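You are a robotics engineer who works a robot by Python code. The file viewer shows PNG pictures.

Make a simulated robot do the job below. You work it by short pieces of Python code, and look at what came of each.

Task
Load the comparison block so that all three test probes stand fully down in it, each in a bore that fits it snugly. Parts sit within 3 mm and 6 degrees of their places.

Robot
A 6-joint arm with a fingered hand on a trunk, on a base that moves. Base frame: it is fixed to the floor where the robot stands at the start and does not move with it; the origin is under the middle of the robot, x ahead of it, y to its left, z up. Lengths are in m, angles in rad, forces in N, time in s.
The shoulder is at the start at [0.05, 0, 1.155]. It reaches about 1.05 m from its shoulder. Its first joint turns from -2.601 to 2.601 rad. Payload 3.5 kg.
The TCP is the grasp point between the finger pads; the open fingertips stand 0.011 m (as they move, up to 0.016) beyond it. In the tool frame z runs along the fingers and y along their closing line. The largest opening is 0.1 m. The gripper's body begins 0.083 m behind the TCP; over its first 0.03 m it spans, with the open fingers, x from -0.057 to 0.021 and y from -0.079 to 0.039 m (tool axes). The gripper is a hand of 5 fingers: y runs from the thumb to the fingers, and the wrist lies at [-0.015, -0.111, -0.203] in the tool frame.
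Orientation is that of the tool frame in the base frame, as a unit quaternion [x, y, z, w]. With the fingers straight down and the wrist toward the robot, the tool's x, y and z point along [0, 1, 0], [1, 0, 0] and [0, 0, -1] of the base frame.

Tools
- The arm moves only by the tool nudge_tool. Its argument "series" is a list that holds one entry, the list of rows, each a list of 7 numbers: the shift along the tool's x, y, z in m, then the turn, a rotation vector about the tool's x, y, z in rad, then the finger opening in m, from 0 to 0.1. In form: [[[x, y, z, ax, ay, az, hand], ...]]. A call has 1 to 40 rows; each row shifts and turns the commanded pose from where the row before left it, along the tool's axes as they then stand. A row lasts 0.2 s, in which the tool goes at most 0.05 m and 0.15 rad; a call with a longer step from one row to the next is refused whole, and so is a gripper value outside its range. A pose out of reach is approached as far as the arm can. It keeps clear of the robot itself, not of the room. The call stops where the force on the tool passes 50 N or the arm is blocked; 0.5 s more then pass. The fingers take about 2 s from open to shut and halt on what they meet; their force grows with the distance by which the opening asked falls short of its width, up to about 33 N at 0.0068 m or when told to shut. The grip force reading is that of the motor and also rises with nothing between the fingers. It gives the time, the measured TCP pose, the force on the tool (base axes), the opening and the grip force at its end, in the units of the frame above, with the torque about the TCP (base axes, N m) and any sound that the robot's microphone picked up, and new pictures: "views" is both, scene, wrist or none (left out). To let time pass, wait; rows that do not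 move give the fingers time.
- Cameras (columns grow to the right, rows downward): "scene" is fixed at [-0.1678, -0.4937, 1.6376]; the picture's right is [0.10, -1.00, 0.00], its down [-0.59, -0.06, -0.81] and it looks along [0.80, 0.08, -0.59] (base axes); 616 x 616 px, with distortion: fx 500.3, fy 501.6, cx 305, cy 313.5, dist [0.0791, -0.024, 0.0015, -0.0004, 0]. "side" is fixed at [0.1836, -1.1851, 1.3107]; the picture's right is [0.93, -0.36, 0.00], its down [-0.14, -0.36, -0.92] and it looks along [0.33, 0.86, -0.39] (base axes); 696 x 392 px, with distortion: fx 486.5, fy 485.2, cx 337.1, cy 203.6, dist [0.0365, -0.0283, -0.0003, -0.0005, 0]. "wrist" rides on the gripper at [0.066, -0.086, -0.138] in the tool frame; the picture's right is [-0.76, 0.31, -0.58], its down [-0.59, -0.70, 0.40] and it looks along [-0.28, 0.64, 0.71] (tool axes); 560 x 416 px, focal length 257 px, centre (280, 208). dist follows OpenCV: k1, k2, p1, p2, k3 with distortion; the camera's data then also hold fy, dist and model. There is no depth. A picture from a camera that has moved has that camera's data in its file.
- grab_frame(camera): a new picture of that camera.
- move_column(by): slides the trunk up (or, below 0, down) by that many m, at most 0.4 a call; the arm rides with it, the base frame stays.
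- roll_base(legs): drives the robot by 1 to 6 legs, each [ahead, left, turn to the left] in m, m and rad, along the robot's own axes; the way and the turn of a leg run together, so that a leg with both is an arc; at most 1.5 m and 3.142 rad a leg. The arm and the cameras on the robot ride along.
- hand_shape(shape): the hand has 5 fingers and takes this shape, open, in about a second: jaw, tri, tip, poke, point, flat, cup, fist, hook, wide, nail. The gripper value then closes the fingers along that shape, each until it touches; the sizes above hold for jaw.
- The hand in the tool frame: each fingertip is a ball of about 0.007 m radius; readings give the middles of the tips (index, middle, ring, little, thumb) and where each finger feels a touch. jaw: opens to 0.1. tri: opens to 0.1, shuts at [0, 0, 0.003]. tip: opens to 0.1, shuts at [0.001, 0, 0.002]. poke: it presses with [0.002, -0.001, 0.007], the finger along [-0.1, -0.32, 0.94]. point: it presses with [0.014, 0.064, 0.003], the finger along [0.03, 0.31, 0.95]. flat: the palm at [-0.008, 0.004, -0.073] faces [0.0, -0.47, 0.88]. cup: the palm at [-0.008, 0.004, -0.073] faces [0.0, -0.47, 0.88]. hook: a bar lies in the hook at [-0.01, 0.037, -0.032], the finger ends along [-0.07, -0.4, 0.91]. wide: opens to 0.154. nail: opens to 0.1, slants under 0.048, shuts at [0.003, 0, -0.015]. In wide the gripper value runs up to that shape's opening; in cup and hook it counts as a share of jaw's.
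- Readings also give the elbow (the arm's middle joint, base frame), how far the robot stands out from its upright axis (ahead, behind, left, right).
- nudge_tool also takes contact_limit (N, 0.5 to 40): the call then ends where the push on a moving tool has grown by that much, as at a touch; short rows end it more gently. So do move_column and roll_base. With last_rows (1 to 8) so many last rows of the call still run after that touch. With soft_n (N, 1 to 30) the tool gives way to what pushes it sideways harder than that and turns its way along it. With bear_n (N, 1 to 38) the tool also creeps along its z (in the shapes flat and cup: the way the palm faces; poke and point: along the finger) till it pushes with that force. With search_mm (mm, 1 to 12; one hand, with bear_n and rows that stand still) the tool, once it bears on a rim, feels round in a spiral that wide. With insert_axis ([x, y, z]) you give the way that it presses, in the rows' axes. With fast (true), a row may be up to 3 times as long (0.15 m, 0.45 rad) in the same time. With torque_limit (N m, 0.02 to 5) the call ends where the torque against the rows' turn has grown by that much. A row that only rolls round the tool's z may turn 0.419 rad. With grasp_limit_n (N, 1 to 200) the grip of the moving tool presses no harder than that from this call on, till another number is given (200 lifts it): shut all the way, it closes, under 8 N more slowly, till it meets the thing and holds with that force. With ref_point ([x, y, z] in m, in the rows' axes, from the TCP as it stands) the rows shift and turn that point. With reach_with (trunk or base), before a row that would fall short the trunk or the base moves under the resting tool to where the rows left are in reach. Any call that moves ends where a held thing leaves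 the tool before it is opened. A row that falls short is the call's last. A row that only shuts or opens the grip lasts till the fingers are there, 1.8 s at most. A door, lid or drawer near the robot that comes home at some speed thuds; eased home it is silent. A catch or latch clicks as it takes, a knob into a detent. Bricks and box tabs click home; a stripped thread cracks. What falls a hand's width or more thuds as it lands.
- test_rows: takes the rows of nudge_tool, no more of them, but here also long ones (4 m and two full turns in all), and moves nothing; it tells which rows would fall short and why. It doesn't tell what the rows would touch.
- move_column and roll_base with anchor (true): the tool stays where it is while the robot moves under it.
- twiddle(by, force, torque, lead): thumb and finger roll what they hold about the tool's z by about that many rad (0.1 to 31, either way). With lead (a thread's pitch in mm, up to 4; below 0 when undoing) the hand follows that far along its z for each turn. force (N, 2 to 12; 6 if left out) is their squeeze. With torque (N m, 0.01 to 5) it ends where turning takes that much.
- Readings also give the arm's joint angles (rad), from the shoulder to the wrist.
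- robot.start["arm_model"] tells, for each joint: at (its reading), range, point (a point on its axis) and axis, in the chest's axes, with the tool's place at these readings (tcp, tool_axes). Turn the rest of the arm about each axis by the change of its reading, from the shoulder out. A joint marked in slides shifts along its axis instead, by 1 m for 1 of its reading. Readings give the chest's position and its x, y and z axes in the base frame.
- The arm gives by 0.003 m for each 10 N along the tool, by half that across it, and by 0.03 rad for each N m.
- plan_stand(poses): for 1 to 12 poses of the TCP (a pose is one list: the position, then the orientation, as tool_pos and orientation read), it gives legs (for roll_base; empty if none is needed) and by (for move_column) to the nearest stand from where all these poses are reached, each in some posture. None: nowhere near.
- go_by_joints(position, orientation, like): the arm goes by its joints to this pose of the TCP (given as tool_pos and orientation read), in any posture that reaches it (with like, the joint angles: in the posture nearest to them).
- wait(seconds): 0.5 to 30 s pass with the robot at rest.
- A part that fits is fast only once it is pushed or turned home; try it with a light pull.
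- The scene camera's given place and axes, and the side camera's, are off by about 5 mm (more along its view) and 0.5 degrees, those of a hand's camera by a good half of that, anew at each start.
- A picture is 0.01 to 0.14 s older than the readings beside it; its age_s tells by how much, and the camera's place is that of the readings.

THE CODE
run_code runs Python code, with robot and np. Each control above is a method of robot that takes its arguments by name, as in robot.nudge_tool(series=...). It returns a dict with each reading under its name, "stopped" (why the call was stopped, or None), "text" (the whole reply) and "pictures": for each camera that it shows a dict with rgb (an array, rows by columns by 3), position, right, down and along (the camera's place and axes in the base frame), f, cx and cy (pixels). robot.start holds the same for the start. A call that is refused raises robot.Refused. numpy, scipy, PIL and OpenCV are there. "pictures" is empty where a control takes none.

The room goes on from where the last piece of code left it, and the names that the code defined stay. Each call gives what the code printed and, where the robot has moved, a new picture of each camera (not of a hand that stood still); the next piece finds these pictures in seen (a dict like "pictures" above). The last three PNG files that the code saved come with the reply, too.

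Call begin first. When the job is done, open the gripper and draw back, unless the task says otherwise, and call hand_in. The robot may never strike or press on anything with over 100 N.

Request:
begin()

```text
The code runs in /workdir/runs/start0.
clock: 0.0
tool_pos: [0.1237, -0.6068, 0.9813]
orientation: [0.708, 0.707, -0.001, -0.001]
ft_force: [-0.1, -0.1, -0.8]
torque: [-0.02, -0.01, -0.03]
gripper_width: 0.1
finger_force: 0.1
shape: jaw
fingertips: [[0.0061, 0.0548, 0.0006], [-0.0111, 0.0574, 0.0038], [-0.0283, 0.057, 0.0002], [-0.0435, 0.053, -0.0209], [-0.0002, -0.058, 0.0034]]
joint angles: [1.628, 1.618, 0.0, 0.143, 0.646, -1.644, -1.588]
elbow: [0.0217, -0.5235, 1.1797]
trunk travel left (down, up): [-0.65, 0.06]
robot x, y, heading: [-0.001, 0.0002, -0.001]
stands out: [0.31, 0.31, 0.31, 0.67]
chest position: [-0.0009, -0.001, 1.1549]
chest axes: [[1.0, 0.0, 0.0006], [0.0, 1.0, 0.0008], [-0.0006, -0.0008, 1.0]]
at 0 s; pictures: scene, wrist, side
```

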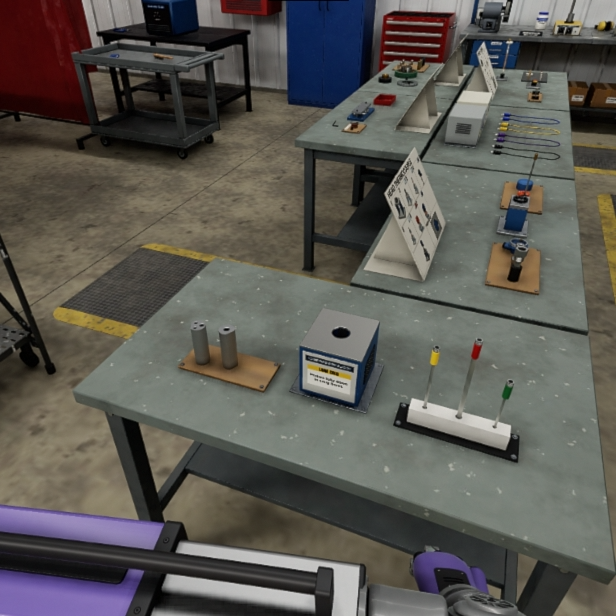

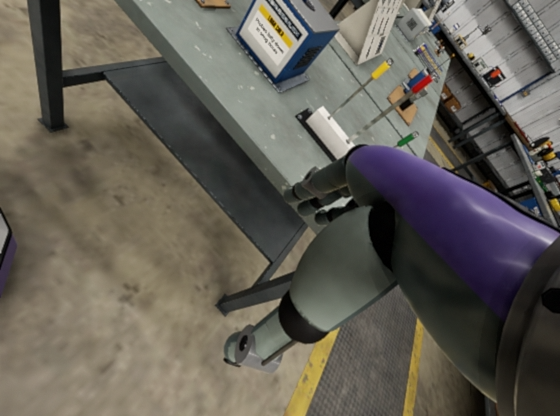

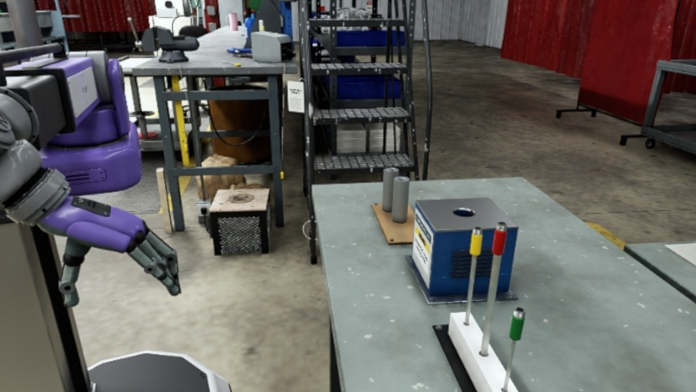

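```python
from PIL import Image
import cv2, json
s=robot.start
for k,v in s.items():
    if k not in('pictures',): print(k, v)
for c,p in s['pictures'].items():
    print(c,{k:v for k,v in p.items() if k!='rgb'})
def crop(p,box,sc,name):
    im=Image.fromarray(p['rgb'] if isinstance(p,dict) else p).crop(box)
    im=im.resize((int(im.width*sc),int(im.height*sc)),Image.LANCZOS); im.save(name)
crop(s['pictures']['scene'],(160,290,400,430),5,'a.png')
crop(s['pictures']['scene'],(380,320,540,470),6,'b.png')
crop(s['pictures']['side'],(350,150,560,392),4,'c.png')
```

```text
stopped None
text clock: 0.0
tool_pos: [0.1237, -0.6068, 0.9813]
orientation: [0.708, 0.707, -0.001, -0.001]
ft_force: [-0.1, -0.1, -0.8]
torque: [-0.02, -0.01, -0.03]
gripper_width: 0.1
finger_force: 0.1
shape: jaw
fingertips: [[0.0061, 0.0548, 0.0006], [-0.0111, 0.0574, 0.0038], [-0.0283, 0.057, 0.0002], [-0.0435, 0.053, -0.0209], [-0.0002, -0.058, 0.0034]]
joint angles: [1.628, 1.618, 0.0, 0.143, 0.646, -1.644, -1.588]
elbow: [0.0217, -0.5235, 1.1797]
trunk travel left (down, up): [-0.65, 0.06]
robot x, y, heading: [-0.001, 0.0002, -0.001]
stands out: [0.31, 0.31, 0.31, 0.67]
chest position: [-0.0009, -0.001, 1.1549]
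chest axes: [[1.0, 0.0, 0.0006], [0.0, 1.0, 0.0008], [-0.0006, -0.0008, 1.0]]
clock 0.0
tool_pos [0.1237, -0.6068, 0.9813]
orientation [0.708, 0.707, -0.001, -0.001]
ft_force [-0.1, -0.1, -0.8]
torque [-0.02, -0.01, -0.03]
gripper_width 0.1
finger_force 0.1
shape jaw
fingertips [[0.0061, 0.0548, 0.0006], [-0.0111, 0.0574, 0.0038], [-0.0283, 0.057, 0.0002], [-0.0435, 0.053, -0.0209], [-0.0002, -0.058, 0.0034]]
joint angles [1.628, 1.618, 0.0, 0.143, 0.646, -1.644, -1.588]
elbow [0.0217, -0.5235, 1.1797]
trunk travel left (down, up) [-0.65, 0.06]
robot x, y, heading [-0.001, 0.0002, -0.001]
stands out [0.31, 0.31, 0.31, 0.67]
chest position [-0.0009, -0.001, 1.1549]
chest axes [[1.0, 0.0, 0.0006], [0.0, 1.0, 0.0008], [-0.0006, -0.0008, 1.0]]
arm_model {'at': [1.62874, 1.61844, 0.0, 0.14312, 0.64647, -1.64375, -1.58842], 'range': [[-2.56563, 2.56563], [0.66323, 2.40855], [0.0, 0.0], [0.0, 0.33161], [-2.86234, 2.86234], [-2.00713, 2.00713], [-3.00197, 3.00197]], 'point': [[0.0506, 0.0008, -0.1297], [0.0507, 0.0009, 0.0003], [0.0299, -0.358, 0.0178], [0.0204, -0.5206, 0.0257], [0.0204, -0.5206, 0.0257], [0.0146, -0.6203, 0.0305], [0.0537, -0.6204, -0.0214]], 'axis': [[-0.0006, -0.0008, -1.0], [-0.9983, 0.058, 0.0006], [0.0, 0.0, 0.0], [-0.0579, -0.9971, 0.0485], [-0.0579, -0.9971, 0.0485], [-0.7989, 0.0171, -0.6012], [0.6013, -0.0006, -0.799]], 'slides': [False, False, False, True, False, False, False], 'tcp': [0.1257, -0.6055, -0.1725], 'tool_axes': [[0.0, 1.0, -0.0008], [1.0, 0.0, -0.0006], [-0.0006, -0.0008, -1.0]]}
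scene {'position': array([-0.1678, -0.4937,  1.6376]), 'right': array([ 0.0968, -0.9953,  0.    ]), 'down': array([-0.5864, -0.057 , -0.808 ]), 'along': array([ 0.8042,  0.0782, -0.5891]), 'f': 500.3, 'cx': 305.0, 'cy': 313.5, 'fy': 501.6, 'dist': array([ 0.0791, -0.024 ,  0.0015, -0.0004,  0.    ]), 'model': 'radial', 'age_s': 0.052}
wrist {'position': array([ 0.0376, -0.5421,  1.1193]), 'right': array([ 0.3054, -0.758 ,  0.5763]), 'down': array([-0.7028, -0.5878, -0.4007]), 'along': array([ 0.6425, -0.2826, -0.7122]), 'f': 256.8, 'cx': 280.0, 'cy': 208.0, 'age_s': 0.018}
side {'position': array([ 0.1836, -1.1851,  1.3107]), 'right': array([ 0.9328, -0.3603,  0.    ]), 'down': array([-0.1391, -0.3601, -0.9225]), 'along': array([ 0.3324,  0.8605, -0.386 ]), 'f': 486.5, 'cx': 337.1, 'cy': 203.6, 'fy': 485.2, 'dist': array([ 0.0365, -0.0283, -0.0003, -0.0005,  0.    ]), 'model': 'radial', 'age_s': 0.022}
at 0 s; pictures: a.png, b.png, c.png
```

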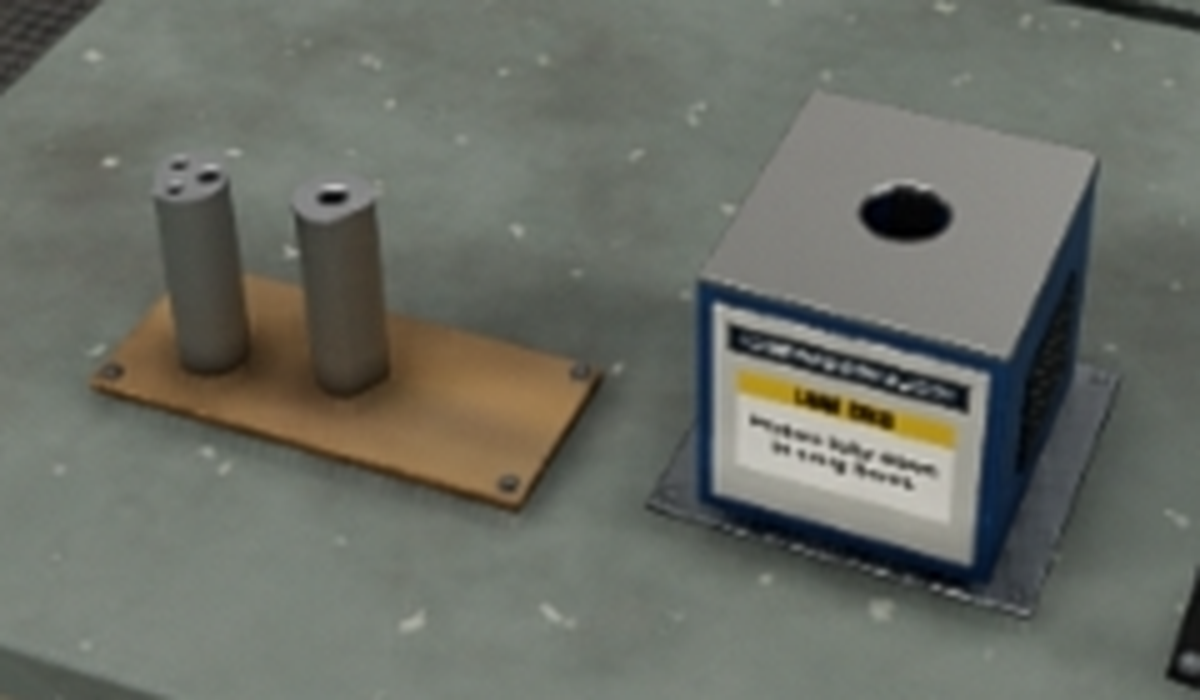

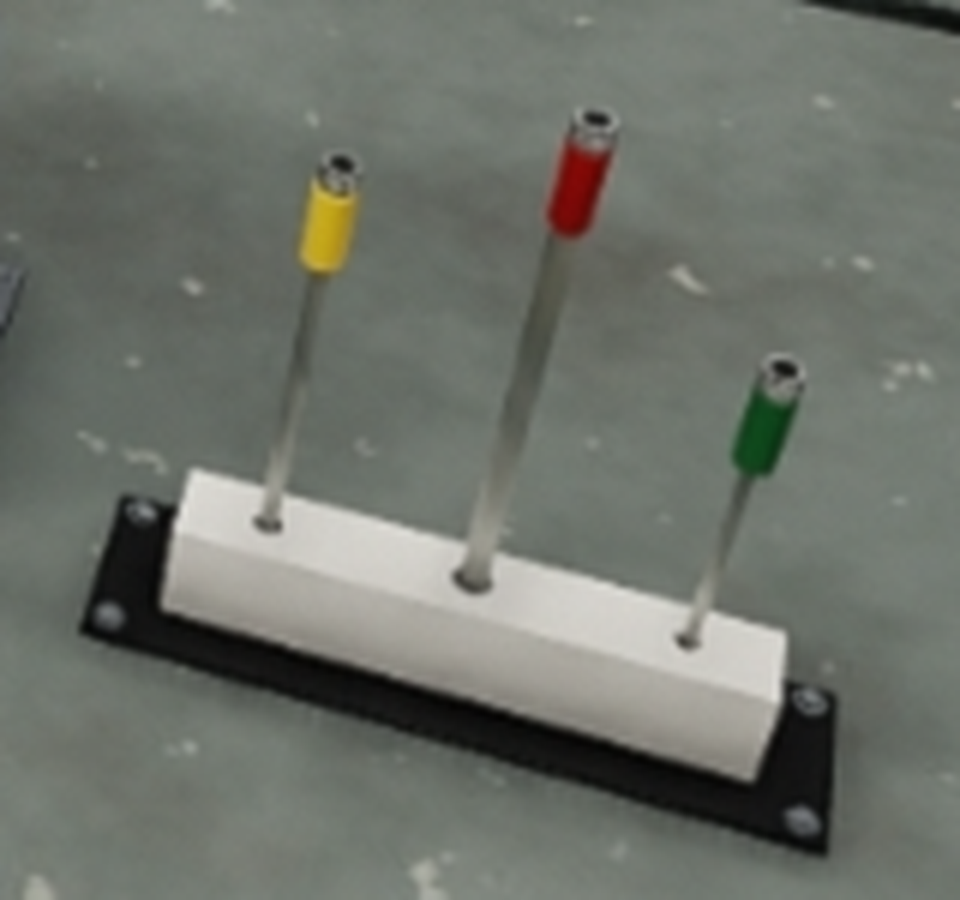

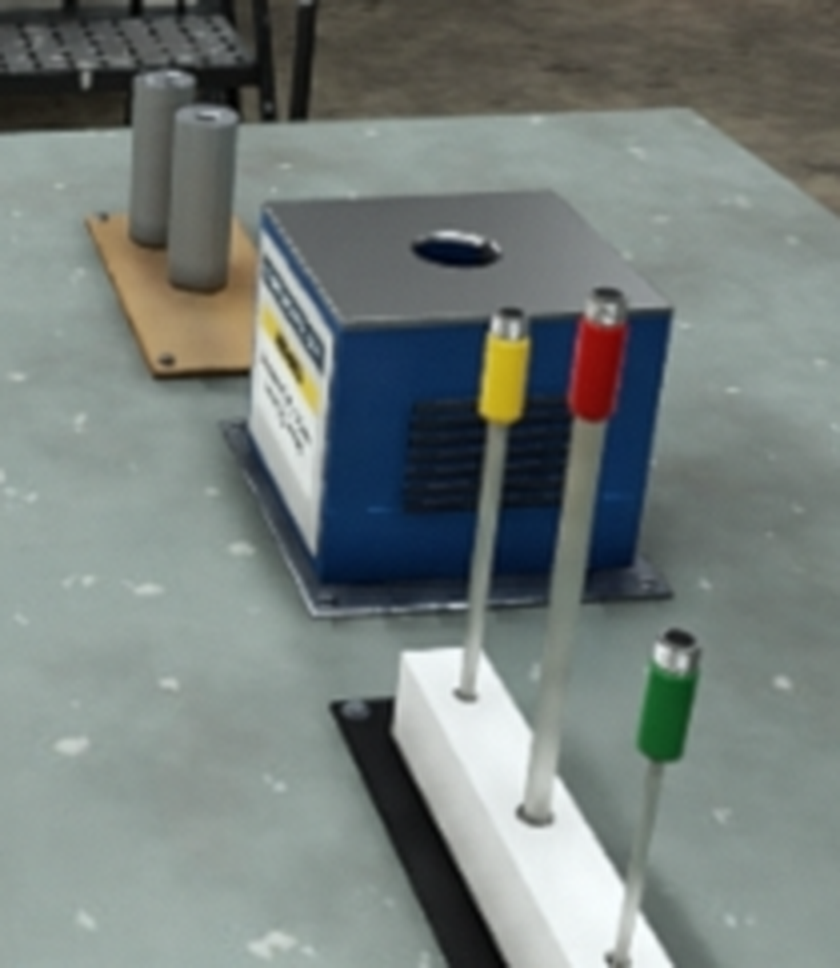

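```python
from scipy.spatial.transform import Rotation as Rot
np.set_printoptions(precision=4,suppress=True,linewidth=150)
def KD(p):
    K=np.array([[p['f'],0,p['cx']],[0,p.get('fy',p['f']),p['cy']],[0,0,1.]])
    d=np.array(p.get('dist',np.zeros(5)),float)
    return K,d
def RC(p):
    R=np.array([p['right'],p['down'],p['along']],float)
    U,_,V=np.linalg.svd(R); return U@V
def ray(p,uv):
    K,d=KD(p)
    n=cv2.undistortPoints(np.array([[uv]],float),K,d)[0,0]
    v=RC(p).T@np.array([n[0],n[1],1]); return np.array(p['position'],float),v/np.linalg.norm(v)
def proj(p,X):
    K,d=KD(p); X=np.atleast_2d(np.array(X,float))
    c=(X-p['position'])@RC(p).T
    return cv2.projectPoints(c,np.zeros(3),np.zeros(3),K,d)[0][:,0].squeeze()
def tri(obs):
    A=np.zeros((3,3));b=np.zeros(3);rs=[]
    for p,uv in obs:
        o,v=ray(p,uv);M=np.eye(3)-np.outer(v,v);A+=M;b+=M@o;rs.append((o,M))
    X=np.linalg.solve(A,b)
    return X,[round(float(np.linalg.norm(M@(X-o))),4) for o,M in rs]
def onz(p,uv,z):
    o,v=ray(p,uv); return o+v*(z-o[2])/v[2]
S0=s['pictures']['scene'];D0=s['pictures']['side'];W0=s['pictures']['wrist']
A=lambda x,y:(160+x/5-.5,290+y/5-.5)
B=lambda x,y:(380+x/6-.5,320+y/6-.5)
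C=lambda x,y:(350+x/4-.5,150+y/4-.5)
pts={'well':(A(906,211),C(456,247)),'ins3':(A(191,178),C(163,78)),'ins1':(A(334,196),C(206,116)),
'blkFL':(A(699,277),C(264,204)),'blkFR':(A(1008,360),C(340,321)),'blkBR':(A(1100,156),C(673,307)),'blkBL':(A(818,91),C(552,190)),
'ytop':(B(341,165),C(510,315)),'rtop':(B(596,120),C(607,295)),'gtop':(B(783,369),C(679,638)),
'yhole':(B(268,523),C(466,694)),'rhole':(B(473,579),C(535,817)),'ghole':(B(687,641),C(617,961)),
'plateFR':(A(1030,615),C(313,615)),'woodFR':(A(519,508),C(156,376)),'woodFL':(A(90,382),C(85,218)),
'ybot':(B(322,262),C(501,415)),'rbot':(B(567,226),C(592,413)),'gbot':(B(753,465),C(660,752)),
'ins3bot':(A(213,353),C(158,238)),'ins1bot':(A(351,373),C(198,280))}
P={}
for k,(a,b) in pts.items():
    P[k],e=tri([(S0,a),(D0,b)]);print(k,P[k],e)
```

```text
well [ 0.7097 -0.4878  0.9464] [0.0033, 0.0033]
ins3 [ 0.7266 -0.1561  0.9254] [0.005, 0.005]
ins1 [ 0.7206 -0.2245  0.9241] [0.0053, 0.0053]
blkFL [ 0.6576 -0.4007  0.9433] [0.0041, 0.0041]
blkFR [ 0.6185 -0.5338  0.9438] [0.0027, 0.0027]
blkBR [ 0.7621 -0.5746  0.9444] [0.003, 0.003]
blkBL [ 0.7981 -0.4425  0.9457] [0.0035, 0.0035]
ytop [ 0.5962 -0.6732  1.0129] [0.0028, 0.0028]
rtop [ 0.5776 -0.7409  1.0529] [0.0022, 0.0022]
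gtop [ 0.5607 -0.8098  0.9731] [0.0016, 0.0016]
yhole [ 0.5973 -0.6726  0.849 ] [0.0023, 0.0023]
rhole [ 0.5792 -0.7402  0.8481] [0.0024, 0.0024]
ghole [ 0.5603 -0.8071  0.8479] [0.0017, 0.0017]
plateFR [ 0.6055 -0.5524  0.8075] [0.0033, 0.0033]
woodFR [ 0.6455 -0.3179  0.8088] [0.0045, 0.0045]
woodFL [ 0.7042 -0.0984  0.8124] [0.0066, 0.0066]
ybot [ 0.597  -0.6734  0.9719] [0.002, 0.002]
rbot [ 0.5783 -0.7407  1.0102] [0.0017, 0.0017]
gbot [ 0.5605 -0.81    0.9317] [0.0013, 0.0013]
ins3bot [ 0.7305 -0.152   0.8141] [0.0051, 0.0051]
ins1bot [ 0.7218 -0.2227  0.8152] [0.0046, 0.0046]
at 0 s; pictures: none, as the robot has not moved
```

```python
for uv in [(74,392),(615,575),(216,259),(586,336)]: print(onz(S0,uv,0.805))
for uv in [(313,186),(340,391),(522,177)]: print(onz(D0,uv,0.805))
def Rdown(yaw):
    # fingers down, tool y pointing along yaw
    y=np.array([np.cos(yaw),np.sin(yaw),0]);z=np.array([0,0,-1.]);return np.column_stack([np.cross(y,z),y,z])
q=lambda R:list(Rot.from_matrix(R).as_quat())
poses=[]
for p,yaw in [((0.727,-0.156,0.91),0),((0.727,-0.156,1.1),0),((0.71,-0.488,0.95),-0.5),((0.71,-0.488,1.2),-0.5),((0.56,-0.81,0.95),-0.8),((0.56,-0.81,1.1),-0.8),((0.578,-0.74,1.15),-0.8)]:
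    poses.append(list(p)+q(Rdown(yaw)))
r=robot.plan_stand(poses=poses);print(r['text'])
```

```text
[0.6149 0.1145 0.805 ]
[ 0.3087 -0.9492  0.805 ]
[ 1.2442 -0.0607  0.805 ]
[ 0.9418 -1.1227  0.805 ]
[0.6013 0.0935 0.805 ]
[ 0.3778 -0.6936  0.805 ]
[ 1.2276 -0.0647  0.805 ]
legs: [[0.075, -0.225, 0.0]]
by: 0.0
at 0 s; pictures: scene, wrist, side
```

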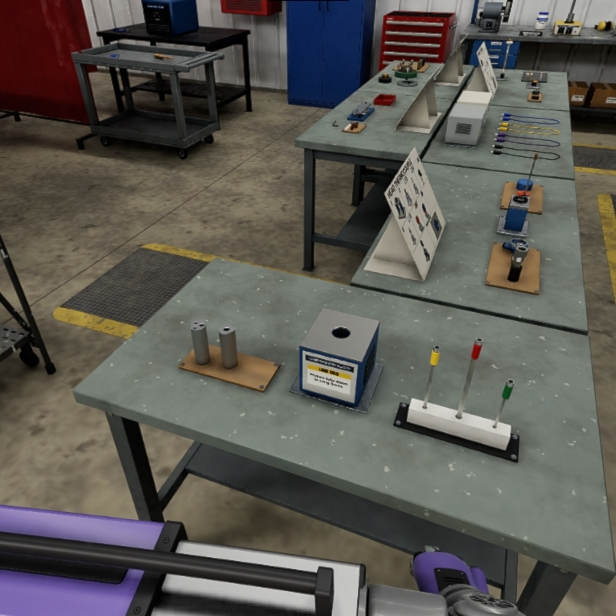

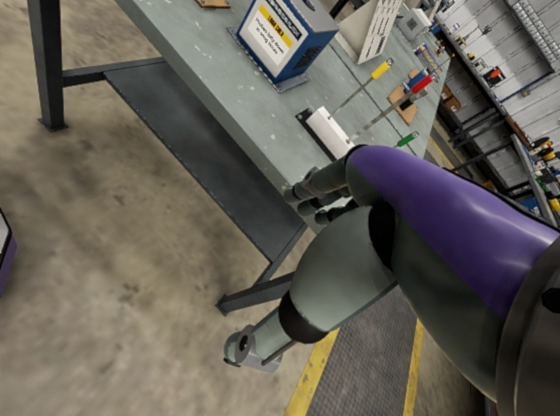

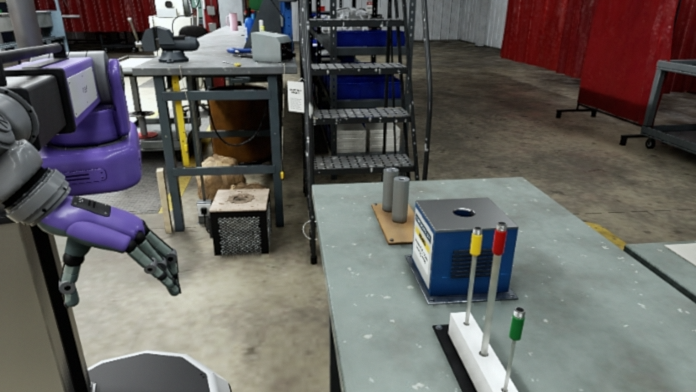

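```python
ST={'r':s,'hand':0.1}
LOG=[]
def upd(r):
    ST['r']=r; return r
def pose(r=None):
    r=r or ST['r']; return np.array(r['tool_pos'],float),Rot.from_quat(r['orientation']).as_matrix()
def show(r=None):
    r=r or ST['r'];p,R=pose(r)
    print('t',r['clock'],'pos',p,'z',R[:,2],'yaw',round(float(np.degrees(np.arctan2(R[1,1],R[0,1]))),2),'F',r['ft_force'],'T',r['torque'],'w',r['gripper_width'],'ff',r['finger_force'],'stop',r['stopped'])
def mkrows(p0,R0,p1,R1,hand,step=0.03,astep=0.1):
    dv=Rot.from_matrix(R0.T@R1).as_rotvec()
    n=max(1,int(np.ceil(max(np.linalg.norm(p1-p0)/step,np.linalg.norm(dv)/astep))))
    rows=[];R=R0.copy()
    for i in range(n):
        rows.append([float(x) for x in list(R.T@((p1-p0)/n))+list(dv/n)+[hand]])
        R=R@Rot.from_rotvec(dv/n).as_matrix()
    return rows
def goto(p1,R1=None,hand=None,step=0.03,astep=0.1,test=False,quiet=False,**kw):
    p0,R0=pose(); R1=R0 if R1 is None else R1
    if hand is None: hand=ST['hand']
    rows=mkrows(p0,R0,np.array(p1,float),R1,hand,step,astep)
    if test:
        print(robot.test_rows(series=[rows])['text']);return
    ST['hand']=hand
    for i in range(0,len(rows),40):
        r=upd(robot.nudge_tool(series=[rows[i:i+40]],**kw))
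        if r['stopped']:break
    if not quiet: show()
    return r
r=goto([0.124,-0.607,1.12]);print(r['text'])
r=upd(robot.roll_base(legs=[[0.02,-0.2,0]]));print(r['text'])
```

```text
t 1.1 pos [ 0.1242 -0.6058  0.9854] z [ 0.      0.0028 -1.    ] yaw -0.08 F [0.0, 1.3, -0.3] T [0.0, 0.0, 0.03] w 0.1 ff 0.0 stop None
clock: 1.1
tool_pos: [0.1242, -0.6058, 0.9854]
orientation: [0.708, 0.707, 0.001, -0.001]
ft_force: [0.0, 1.3, -0.3]
torque: [0.0, 0.0, 0.03]
gripper_width: 0.1
finger_force: 0.0
shape: jaw
fingertips: [[0.0061, 0.0548, 0.0006], [-0.0111, 0.0574, 0.0038], [-0.0283, 0.057, 0.0002], [-0.0435, 0.053, -0.0209], [-0.0002, -0.058, 0.0034]]
joint angles: [1.628, 1.625, 0.0, 0.143, 0.648, -1.648, -1.583]
elbow: [0.0181, -0.5225, 1.1846]
out of reach, approached as far as the arm can: row 1 (row 1: the arm would meet the robot's body; short by 0.024 m and 0.0 rad)
joints allow a turn about the tool's z of: [3.491, -0.698]
trunk travel left (down, up): [-0.65, 0.06]
robot x, y, heading: [-0.001, 0.0002, -0.001]
stands out: [0.31, 0.31, 0.31, 0.669]
chest position: [-0.0009, -0.001, 1.1549]
chest axes: [[1.0, 0.0, 0.0006], [0.0, 1.0, 0.0008], [-0.0006, -0.0008, 1.0]]
clock: 3.0
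tool_pos: [0.1469, -0.8035, 0.9837]
orientation: [0.707, 0.707, 0.001, -0.001]
ft_force: [1.3, 0.6, 0.2]
torque: [-0.01, 0.03, -0.02]
gripper_width: 0.1
finger_force: 0.1
shape: jaw
fingertips: [[0.0061, 0.0548, 0.0006], [-0.0111, 0.0574, 0.0038], [-0.0283, 0.057, 0.0002], [-0.0435, 0.053, -0.0209], [-0.0002, -0.058, 0.0034]]
joint angles: [1.628, 1.625, 0.0, 0.143, 0.648, -1.649, -1.583]
elbow: [0.0398, -0.7212, 1.1818]
trunk travel left (down, up): [-0.65, 0.06]
robot x, y, heading: [0.0193, -0.1992, 0.001]
stands out: [0.31, 0.319, 0.31, 0.669]
chest position: [0.0181, -0.1988, 1.1547]
chest axes: [[1.0, 0.0018, 0.0006], [-0.0018, 1.0, 0.001], [-0.0006, -0.001, 1.0]]
at 3 s; pictures: scene, wrist, side
```

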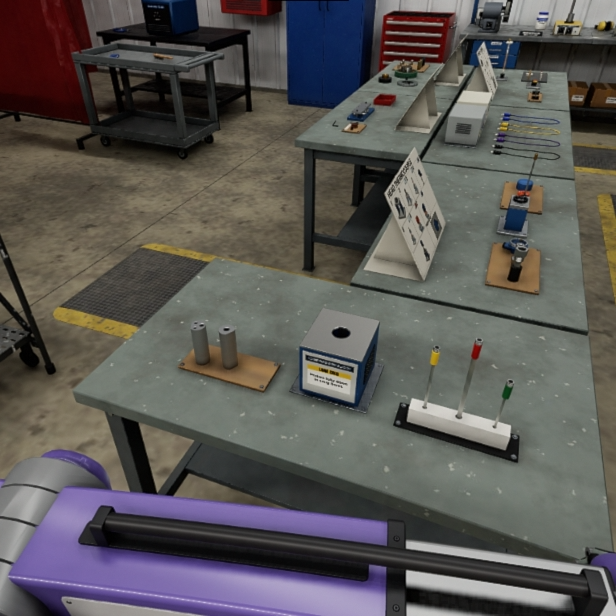

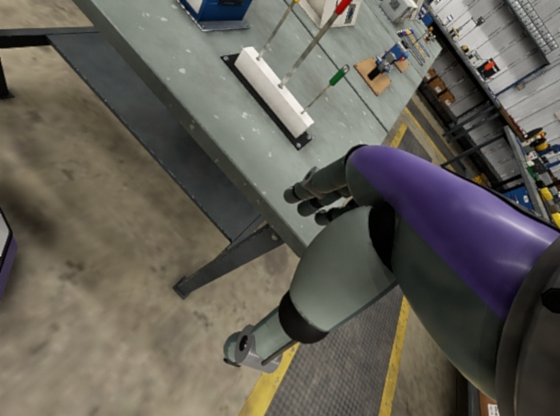

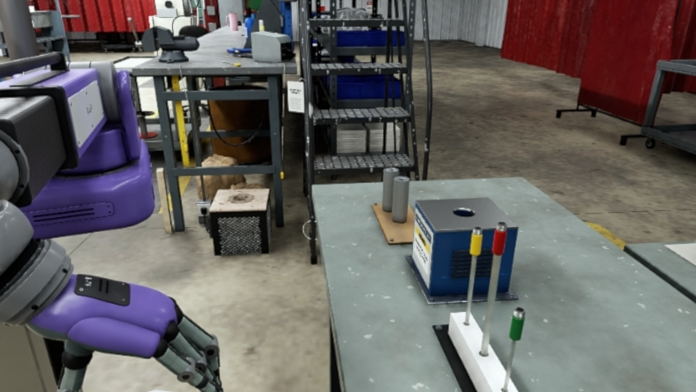

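```python
print(ST['r'].keys())
p,R=pose()
goto(p,Rdown(-1.57),test=True)
goto(p+[0,-0.1,0.15],Rdown(-1.57),test=True)
goto(p+[0,0,0.15],Rdown(-0.7),test=True)
goto(p+[0,0,0.15],test=True)
```

```text
dict_keys(['stopped', 'text', 'clock', 'tool_pos', 'orientation', 'ft_force', 'torque', 'gripper_width', 'finger_force', 'shape', 'fingertips', 'joint angles', 'elbow', 'trunk travel left (down, up)', 'robot x, y, heading', 'stands out', 'chest position', 'chest axes', 'pictures'])
every row is in reach
fingertips at the last pose, as now bent (base frame): [[0.152, -0.858, 0.985], [0.135, -0.86, 0.981], [0.118, -0.86, 0.985], [0.103, -0.856, 1.006], [0.146, -0.745, 0.982]]
every row is in reach
fingertips at the last pose, as now bent (base frame): [[0.153, -0.958, 1.136], [0.136, -0.96, 1.132], [0.119, -0.96, 1.136], [0.104, -0.956, 1.157], [0.146, -0.845, 1.132]]
would fall short: row 1, 2, 3, 4, 5, 6, 7, 8 (row 1: the arm would meet the robot's body; short by 0.013 m and 0.052 rad; another posture of the arm reaches the last pose; with reach_with the robot looks for a place from which the rows are in reach)
fingertips at the last pose, as now bent (base frame): [[0.192, -0.834, 1.135], [0.183, -0.848, 1.131], [0.172, -0.861, 1.135], [0.159, -0.87, 1.156], [0.102, -0.766, 1.132]]
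would fall short: row 1, 2, 3, 4, 5 (row 1: the arm would meet the robot's body; short by 0.025 m and 0.0 rad; no clear posture reaches the last pose from here; it does with the base -0.3 m ahead and 0.0 to the left; it does with the tool turned by [-0.262, 0.0, 0.0] rad about the base axes; with reach_with the robot looks for a place from which the rows are in reach)
fingertips at the last pose, as now bent (base frame): [[0.201, -0.797, 1.135], [0.203, -0.814, 1.131], [0.203, -0.831, 1.135], [0.199, -0.846, 1.156], [0.088, -0.803, 1.132]]
at 3 s; pictures: scene, wrist, side
```

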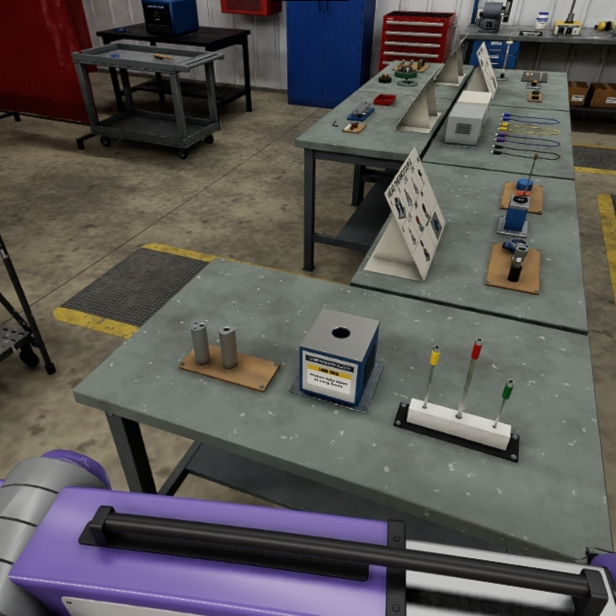

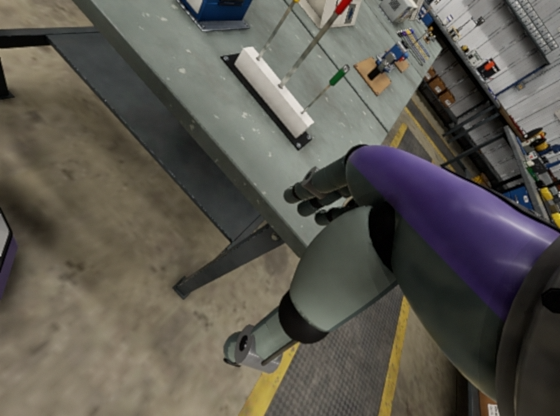

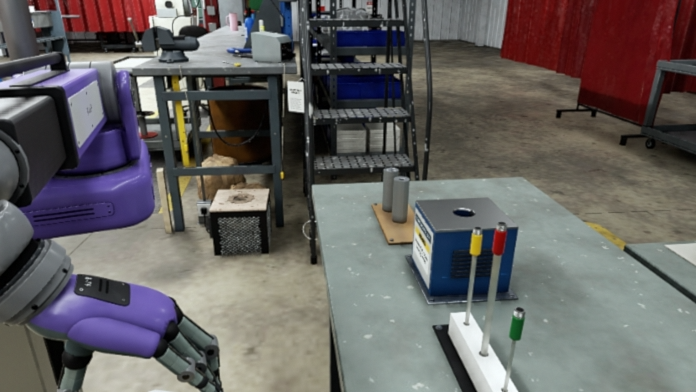

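```python
r=upd(robot.move_column(by=0.05));show()
p,R=pose()
goto(p+[0,-0.05,0.0],Rdown(-1.45))
p,R=pose()
goto(p+[0,-0.07,0.12],Rdown(-1.45))
SH=np.array([0.069,-0.199])
def polar(rad,a,z): return np.array([SH[0]+rad*np.cos(a),SH[1]+rad*np.sin(a),z])
for a in [-1.1,-0.75,-0.45]:
    r=goto(polar(0.70,a,1.15),Rdown(a))
print(r['text'])
```

```text
t 4.3 pos [ 0.146  -0.8026  1.0343] z [ 0.      0.0028 -1.    ] yaw 0.0 F [0.3, 0.2, 0.3] T [0.0, -0.01, -0.01] w 0.1 ff 0.0 stop None
t 7.7 pos [ 0.1456 -0.8537  1.0367] z [ 0.  0. -1.] yaw -83.35 F [0.0, 0.4, -0.1] T [-0.02, 0.01, 0.02] w 0.1 ff 0.1 stop None
t 9.1 pos [ 0.1463 -0.9215  1.1544] z [-0.0001  0.002  -1.    ] yaw -83.12 F [0.6, 0.8, 0.0] T [-0.01, 0.03, -0.03] w 0.1 ff 0.1 stop None
t 11.4 pos [ 0.3853 -0.8201  1.1521] z [-0.0015 -0.0024 -1.    ] yaw -62.82 F [-0.2, 0.1, -0.3] T [0.0, -0.01, 0.0] w 0.1 ff 0.1 stop None
t 14.3 pos [ 0.5815 -0.6783  1.1491] z [ 0.0026 -0.001  -1.    ] yaw -42.87 F [0.3, -0.6, 0.2] T [0.02, -0.03, 0.03] w 0.1 ff 0.0 stop None
t 16.4 pos [ 0.6984 -0.5028  1.1517] z [-0.0038  0.0023 -1.    ] yaw -25.83 F [-0.7, 0.3, 0.9] T [0.01, -0.02, -0.03] w 0.1 ff 0.0 stop None
clock: 16.4
tool_pos: [0.6984, -0.5028, 1.1517]
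orientation: [0.847, 0.531, -0.001, -0.002]
ft_force: [-0.7, 0.3, 0.9]
torque: [0.01, -0.02, -0.03]
gripper_width: 0.1
finger_force: 0.0
shape: jaw
fingertips: [[0.0061, 0.0548, 0.0006], [-0.0111, 0.0574, 0.0038], [-0.0283, 0.057, 0.0002], [-0.0435, 0.053, -0.0209], [-0.0002, -0.058, 0.0034]]
joint angles: [0.48, 1.819, 0.0, 0.126, 0.016, -1.175, -0.028]
elbow: [0.5057, -0.4233, 1.3302]
joints allow a turn about the tool's z of: [1.745, -1.047]
trunk travel left (down, up): [-0.7, 0.01]
robot x, y, heading: [0.0193, -0.1989, 0.001]
stands out: [0.741, 0.318, 0.31, 0.379]
chest position: [0.0217, -0.1966, 1.2049]
chest axes: [[1.0, 0.0016, -0.0007], [-0.0016, 1.0, 0.0], [0.0007, 0.0, 1.0]]
at 16 s; pictures: scene, wrist, side
```

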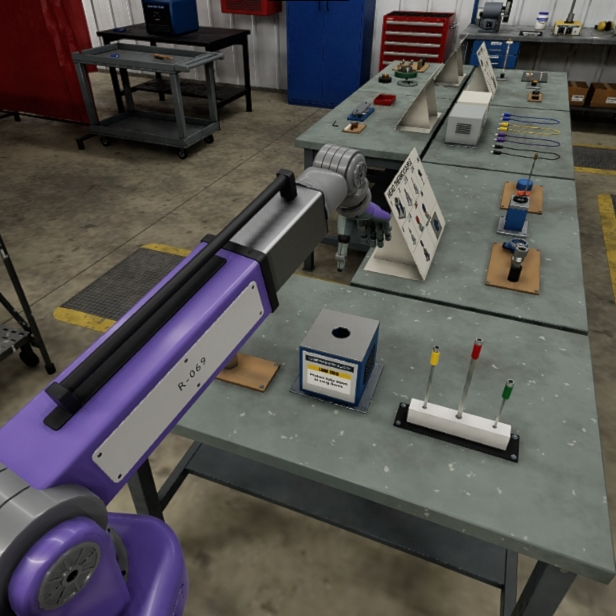

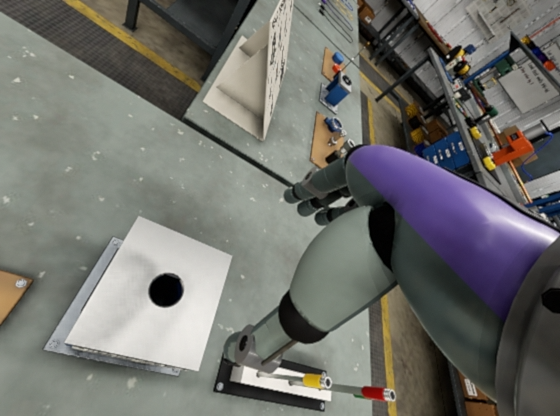

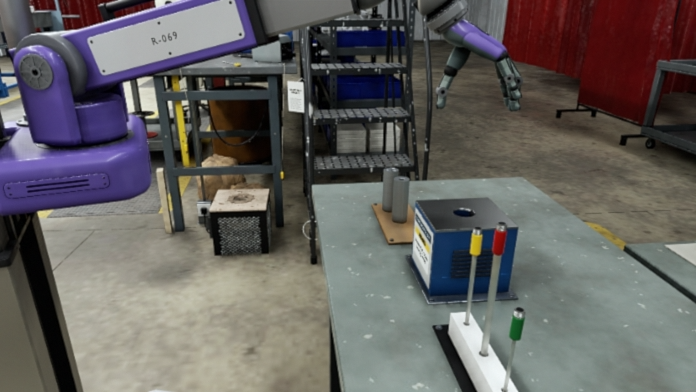

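```python
CAM=np.array([0.066,-0.086,-0.138])
V={}
def snap(name,cam='wrist'):
    r=robot.grab_frame(camera=cam); p=r['pictures'][cam]; p=dict(p); p['tool']=pose(r) if 'tool_pos' in r else pose(); V[name]=p; return p
def zoom(p,X,half,name,sc=None,gamma=1.0):
    u,v=proj(p,X) if len(X)==3 else X
    x0,y0=int(round(u-half)),int(round(v-half))
    sc=sc or int(900/(2*half))
    im=np.array(Image.fromarray(p['rgb']).crop((x0,y0,x0+2*half,y0+2*half)))
    im=cv2.resize(im,None,fx=sc,fy=sc,interpolation=cv2.INTER_CUBIC)
    im=(255*(im/255.)**gamma).astype(np.uint8)
    if name: Image.fromarray(im).save(name); print(name,'origin',x0,y0,'scale',sc)
    return im
snap('w0')
print(onz(V['w0'],(166,290),0.945))
R=Rdown(-0.45)
c=np.array([0.708,-0.488,1.13])
goto(c-R@CAM,R)
p=snap('w1');print({k:v for k,v in p.items() if k!='rgb'})
zoom(p,[0.708,-0.488,0.945],50,'a.png',gamma=0.5)
```

```text
[ 0.7089 -0.4819  0.945 ]
t 18.3 pos [ 0.7588 -0.5855  0.9894] z [ 0.0032 -0.0051 -1.    ] yaw -25.32 F [0.3, -0.5, 0.0] T [0.0, 0.01, 0.03] w 0.1 ff 0.0 stop None
{'position': array([ 0.7086, -0.4886,  1.1273]), 'right': array([-0.0491, -0.8139,  0.5789]), 'down': array([-0.8859, -0.2321, -0.4016]), 'along': array([ 0.4612, -0.5326, -0.7096]), 'f': 256.8, 'cx': 280.0, 'cy': 208.0, 'age_s': 0.03, 'tool': (array([ 0.7588, -0.5855,  0.9894]), array([[ 0.4277,  0.9039,  0.0032],
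       [ 0.9039, -0.4277, -0.0051],
       [-0.0032,  0.0051, -1.    ]]))}
a.png origin 19 305 scale 9
at 18 s; pictures: scene, wrist, side, a.png
```

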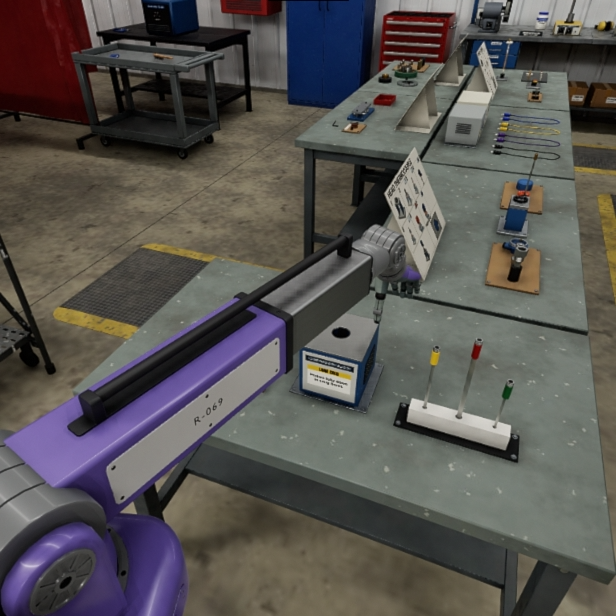

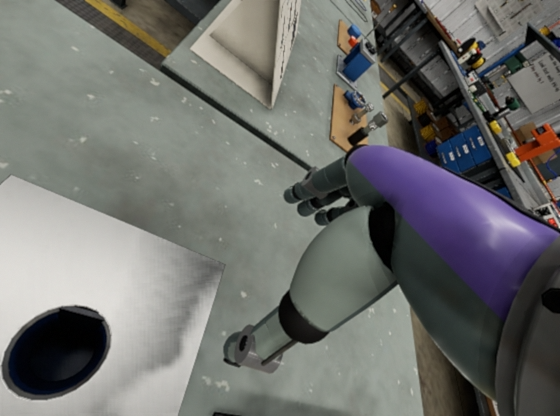

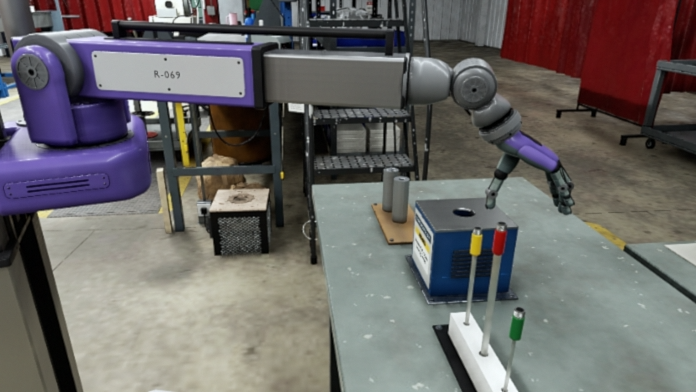

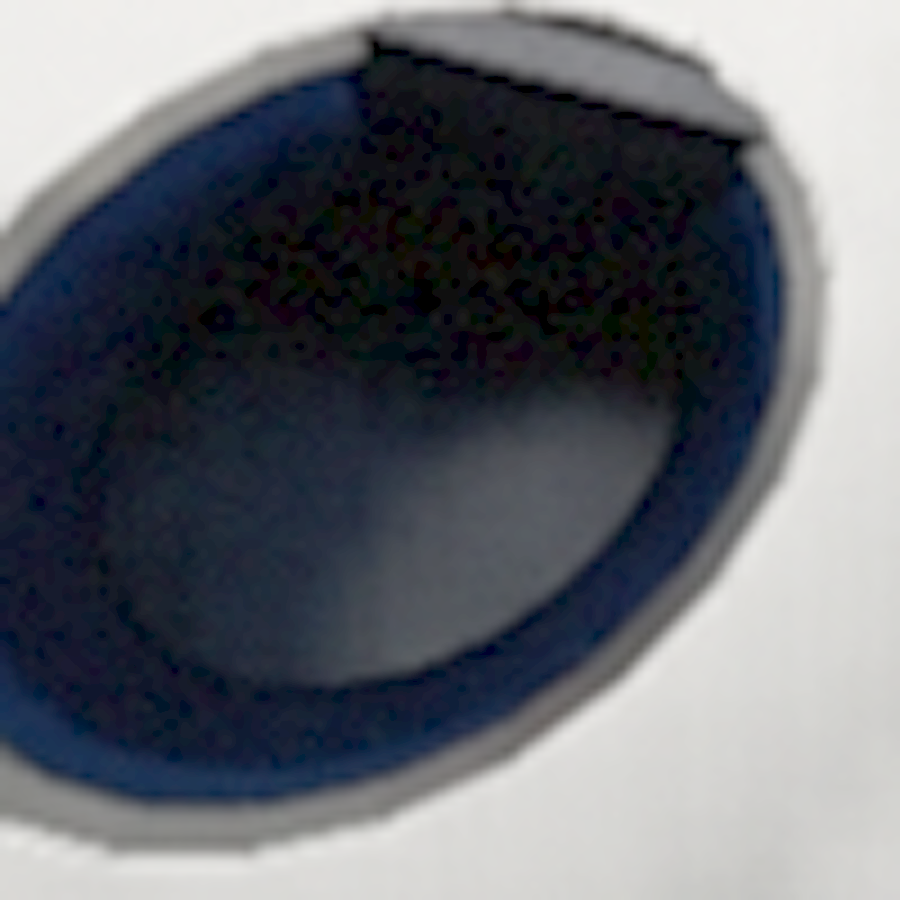

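```python
def ortho(p,c,half,name=None,res=None,gamma=1.0,grid=0.005):
    # top view: image up = +x, image right = -y
    res=res or half*2/900
    n=int(round(2*half/res))
    g=(np.arange(n)-(n-1)/2)*res
    Xs=np.stack([c[0]-g[:,None]+0*g[None,:],c[1]-g[None,:]+0*g[:,None],np.full((n,n),c[2])],-1)
    cc=(Xs-p['position'])@RC(p).T
    x=cc[...,0]/cc[...,2];y=cc[...,1]/cc[...,2]
    K,d=KD(p);r2=x*x+y*y;k=1+d[0]*r2+d[1]*r2**2+d[4]*r2**3
    xd=x*k+2*d[2]*x*y+d[3]*(r2+2*x*x);yd=y*k+d[2]*(r2+2*y*y)+2*d[3]*x*y
    im=cv2.remap(p['rgb'],(K[0,0]*xd+K[0,2]).astype(np.float32),(K[1,1]*yd+K[1,2]).astype(np.float32),cv2.INTER_CUBIC)
    im=(255*(im/255.)**gamma).astype(np.uint8)
    if grid:
        im=im.copy()
        m=int(half/grid)
        for i in range(-m,m+1):
            for j in range(-m,m+1):
                cv2.circle(im,(int(round((n-1)/2+i*grid/res)),int(round((n-1)/2+j*grid/res))),3 if (i==0 and j==0) else 1,(255,0,0),-1)
    if name: Image.fromarray(im).save(name)
    return im
ortho(V['w1'],[0.708,-0.482,0.945],0.03,'a.png',gamma=0.6)
R=Rdown(-0.45)
goto([0.74,-0.52,1.0],R);snap('w2')
goto([0.70,-0.49,0.99],R);snap('w3')
R=Rdown(0.0)
goto([0.75,-0.40,1.02],R);snap('w4')
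goto([0.76,-0.25,0.98],R);snap('w5')
ortho(V['w5'],[0.725,-0.185,0.925],0.07,'b.png')
```

```text
t 19.2 pos [ 0.7394 -0.5196  0.9999] z [ 0.0055 -0.0013 -1.    ] yaw -26.09 F [0.5, -0.2, 0.5] T [-0.03, 0.01, -0.02] w 0.1 ff 0.0 stop None
t 20.1 pos [ 0.7011 -0.4885  0.9919] z [-0.0049  0.004  -1.    ] yaw -25.99 F [-0.3, 0.7, 0.4] T [-0.03, -0.01, -0.01] w 0.1 ff 0.2 stop None
t 21.8 pos [ 0.7484 -0.4001  1.0184] z [-0.0028  0.0028 -1.    ] yaw 0.41 F [-0.1, -0.5, 0.5] T [-0.04, 0.01, 0.02] w 0.1 ff 0.1 stop None
t 24.1 pos [ 0.7622 -0.252   0.9814] z [ 0.0028 -0.     -1.    ] yaw -0.32 F [-0.1, 0.9, 0.4] T [0.0, -0.02, 0.02] w 0.1 ff 0.1 stop None
at 24 s; pictures: scene, wrist, side, a.png, b.png
```

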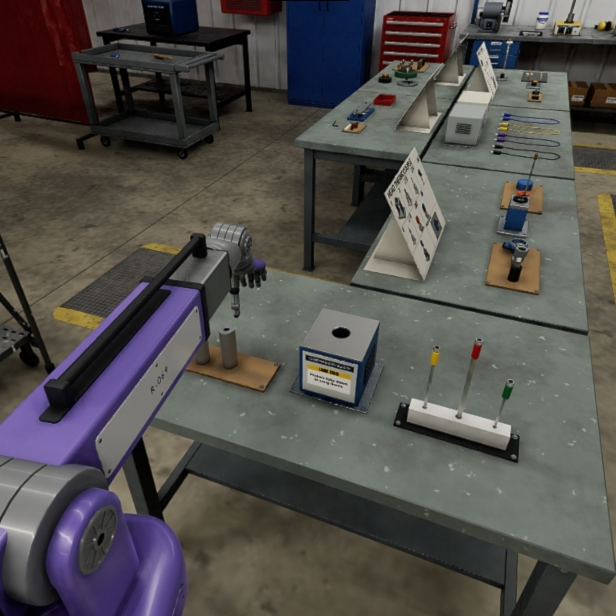

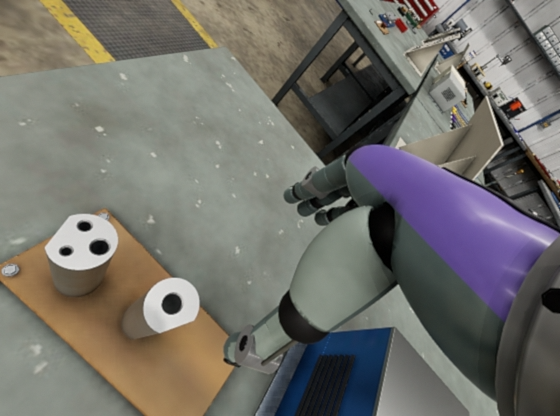

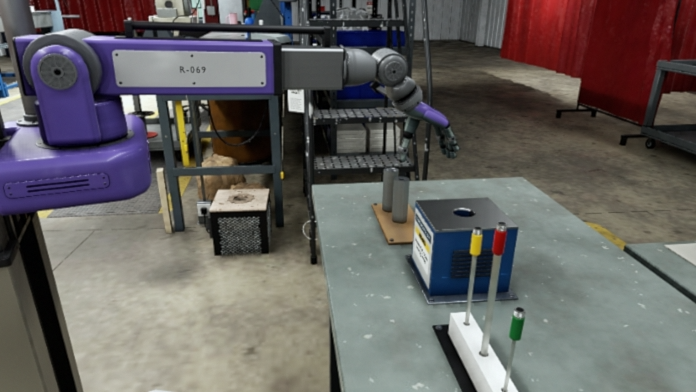

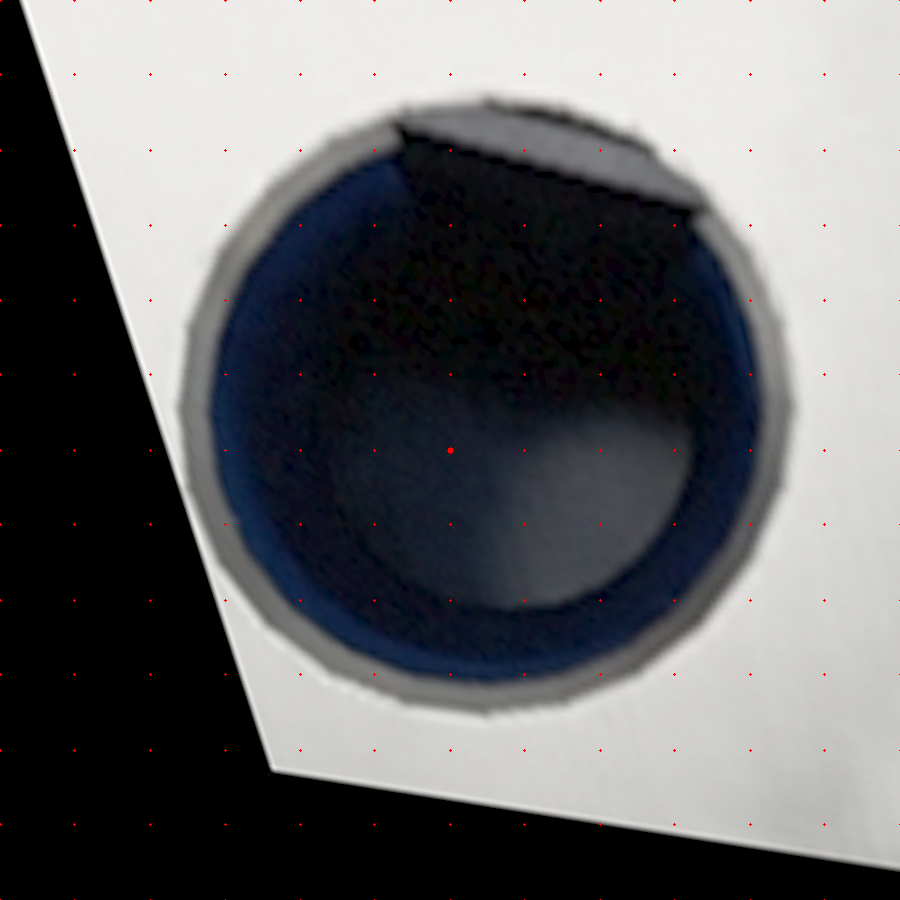

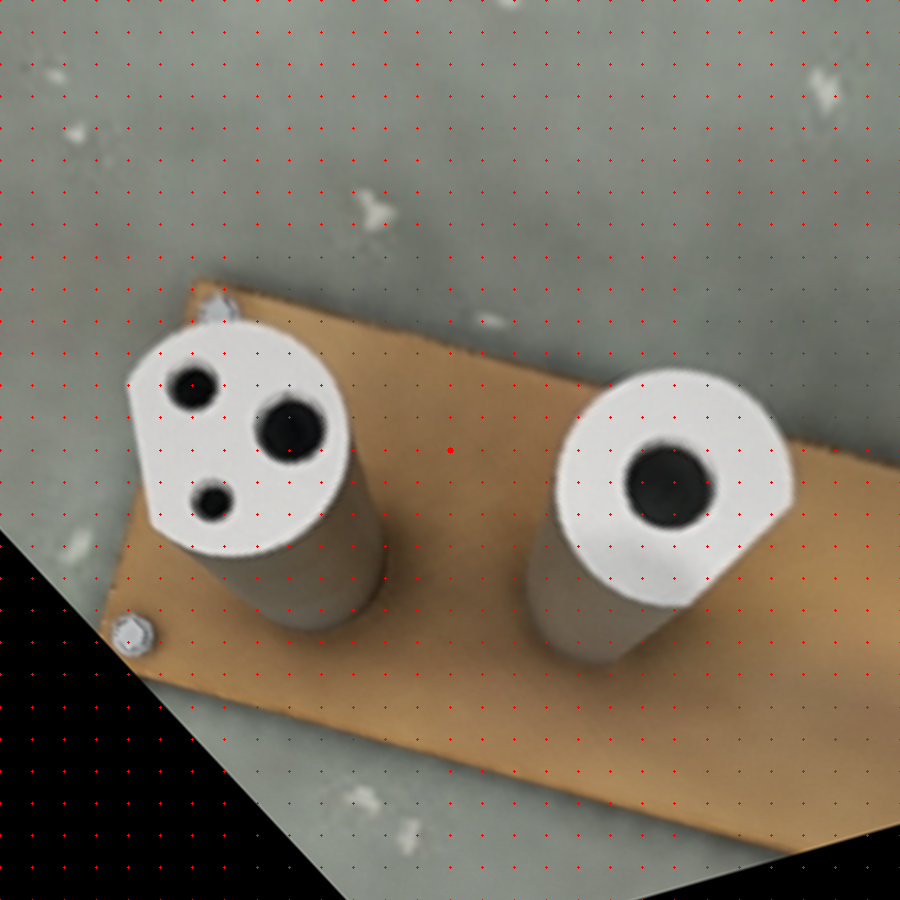

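```python
def Rt(yaw,ax=0,ay=0): return Rdown(np.radians(yaw))@Rot.from_rotvec(np.radians([ax,ay,0])).as_matrix()
I3=np.array([0.727,-0.151,0.925])
def view(name,target,yaw,off,ax=0,ay=0):
    R=Rt(yaw,ax,ay); r=goto(np.array(target)-R@np.array(off),R)
    if 'out of reach' in r['text']: print([l for l in r['text'].split('\n') if 'out of reach' in l])
    upd(robot.wait(seconds=0.5)); return snap(name)
view('i1',I3,0,[0.05,0.0,0.05])
view('i2',I3,45,[0.05,0.0,0.05])
view('i3',I3,50,[0.0,0.0,0.045])
view('i4',I3,-40,[0.05,0.0,0.05])
view('i5',I3,-70,[0.07,0.0,0.06])
view('i6',I3,-10,[0.06,0.02,0.05],ax=25)
view('i7',I3,-10,[0.06,0.02,0.07],ay=-25)
view('i8',I3,10,[0.04,0.0,0.07],ay=20)
ims=[V['i%d'%i]['rgb'] for i in range(1,9)]
Image.fromarray(np.vstack([np.hstack(ims[:2]),np.hstack(ims[2:4])])).save('a.png')
Image.fromarray(np.vstack([np.hstack(ims[4:6]),np.hstack(ims[6:8])])).save('b.png')
```

```text
t 25.0 pos [ 0.727  -0.201   0.9747] z [ 0.0057 -0.0028 -1.    ] yaw 0.16 F [0.1, 0.3, 0.1] T [0.0, -0.01, -0.01] w 0.1 ff 0.1 stop None
t 27.6 pos [ 0.761  -0.1859  0.9758] z [-0.0008 -0.0018 -1.    ] yaw 45.08 F [0.5, -0.1, 0.2] T [0.0, 0.02, 0.01] w 0.1 ff 0.0 stop None
t 29.0 pos [ 0.7258 -0.1504  0.9678] z [ 0.0024 -0.0051 -1.    ] yaw 49.65 F [0.8, -0.2, -0.8] T [0.01, -0.02, 0.01] w 0.1 ff 0.0 stop None
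t 33.0 pos [ 0.6959 -0.1892  0.9756] z [ 0.0011  0.0071 -1.    ] yaw -40.2 F [0.3, 0.4, 0.0] T [0.0, -0.01, -0.02] w 0.1 ff 0.0 stop None
t 35.2 pos [ 0.6605 -0.1765  0.9858] z [ 0.001  -0.0059 -1.    ] yaw -70.3 F [-0.8, -0.2, -0.4] T [-0.04, 0.02, -0.02] w 0.1 ff 0.1 stop None
t 38.4 pos [ 0.7189 -0.2093  0.9789] z [-0.4162  0.0753 -0.9062] yaw -9.57 F [0.6, -0.2, -0.8] T [-0.03, 0.01, -0.01] w 0.1 ff 0.1 stop None
t 40.9 pos [ 0.7065 -0.1722  1.0149] z [-0.0782 -0.4182 -0.905 ] yaw -10.41 F [-0.8, -0.2, -0.2] T [0.04, -0.01, 0.0] w 0.1 ff 0.2 stop None
t 43.7 pos [ 0.7384 -0.2134  0.9756] z [-0.0577  0.3386 -0.9392] yaw 10.02 F [-0.1, 0.1, -0.4] T [0.02, 0.03, -0.01] w 0.1 ff 0.1 stop None
at 44 s; pictures: scene, wrist, side, a.png, b.png
```

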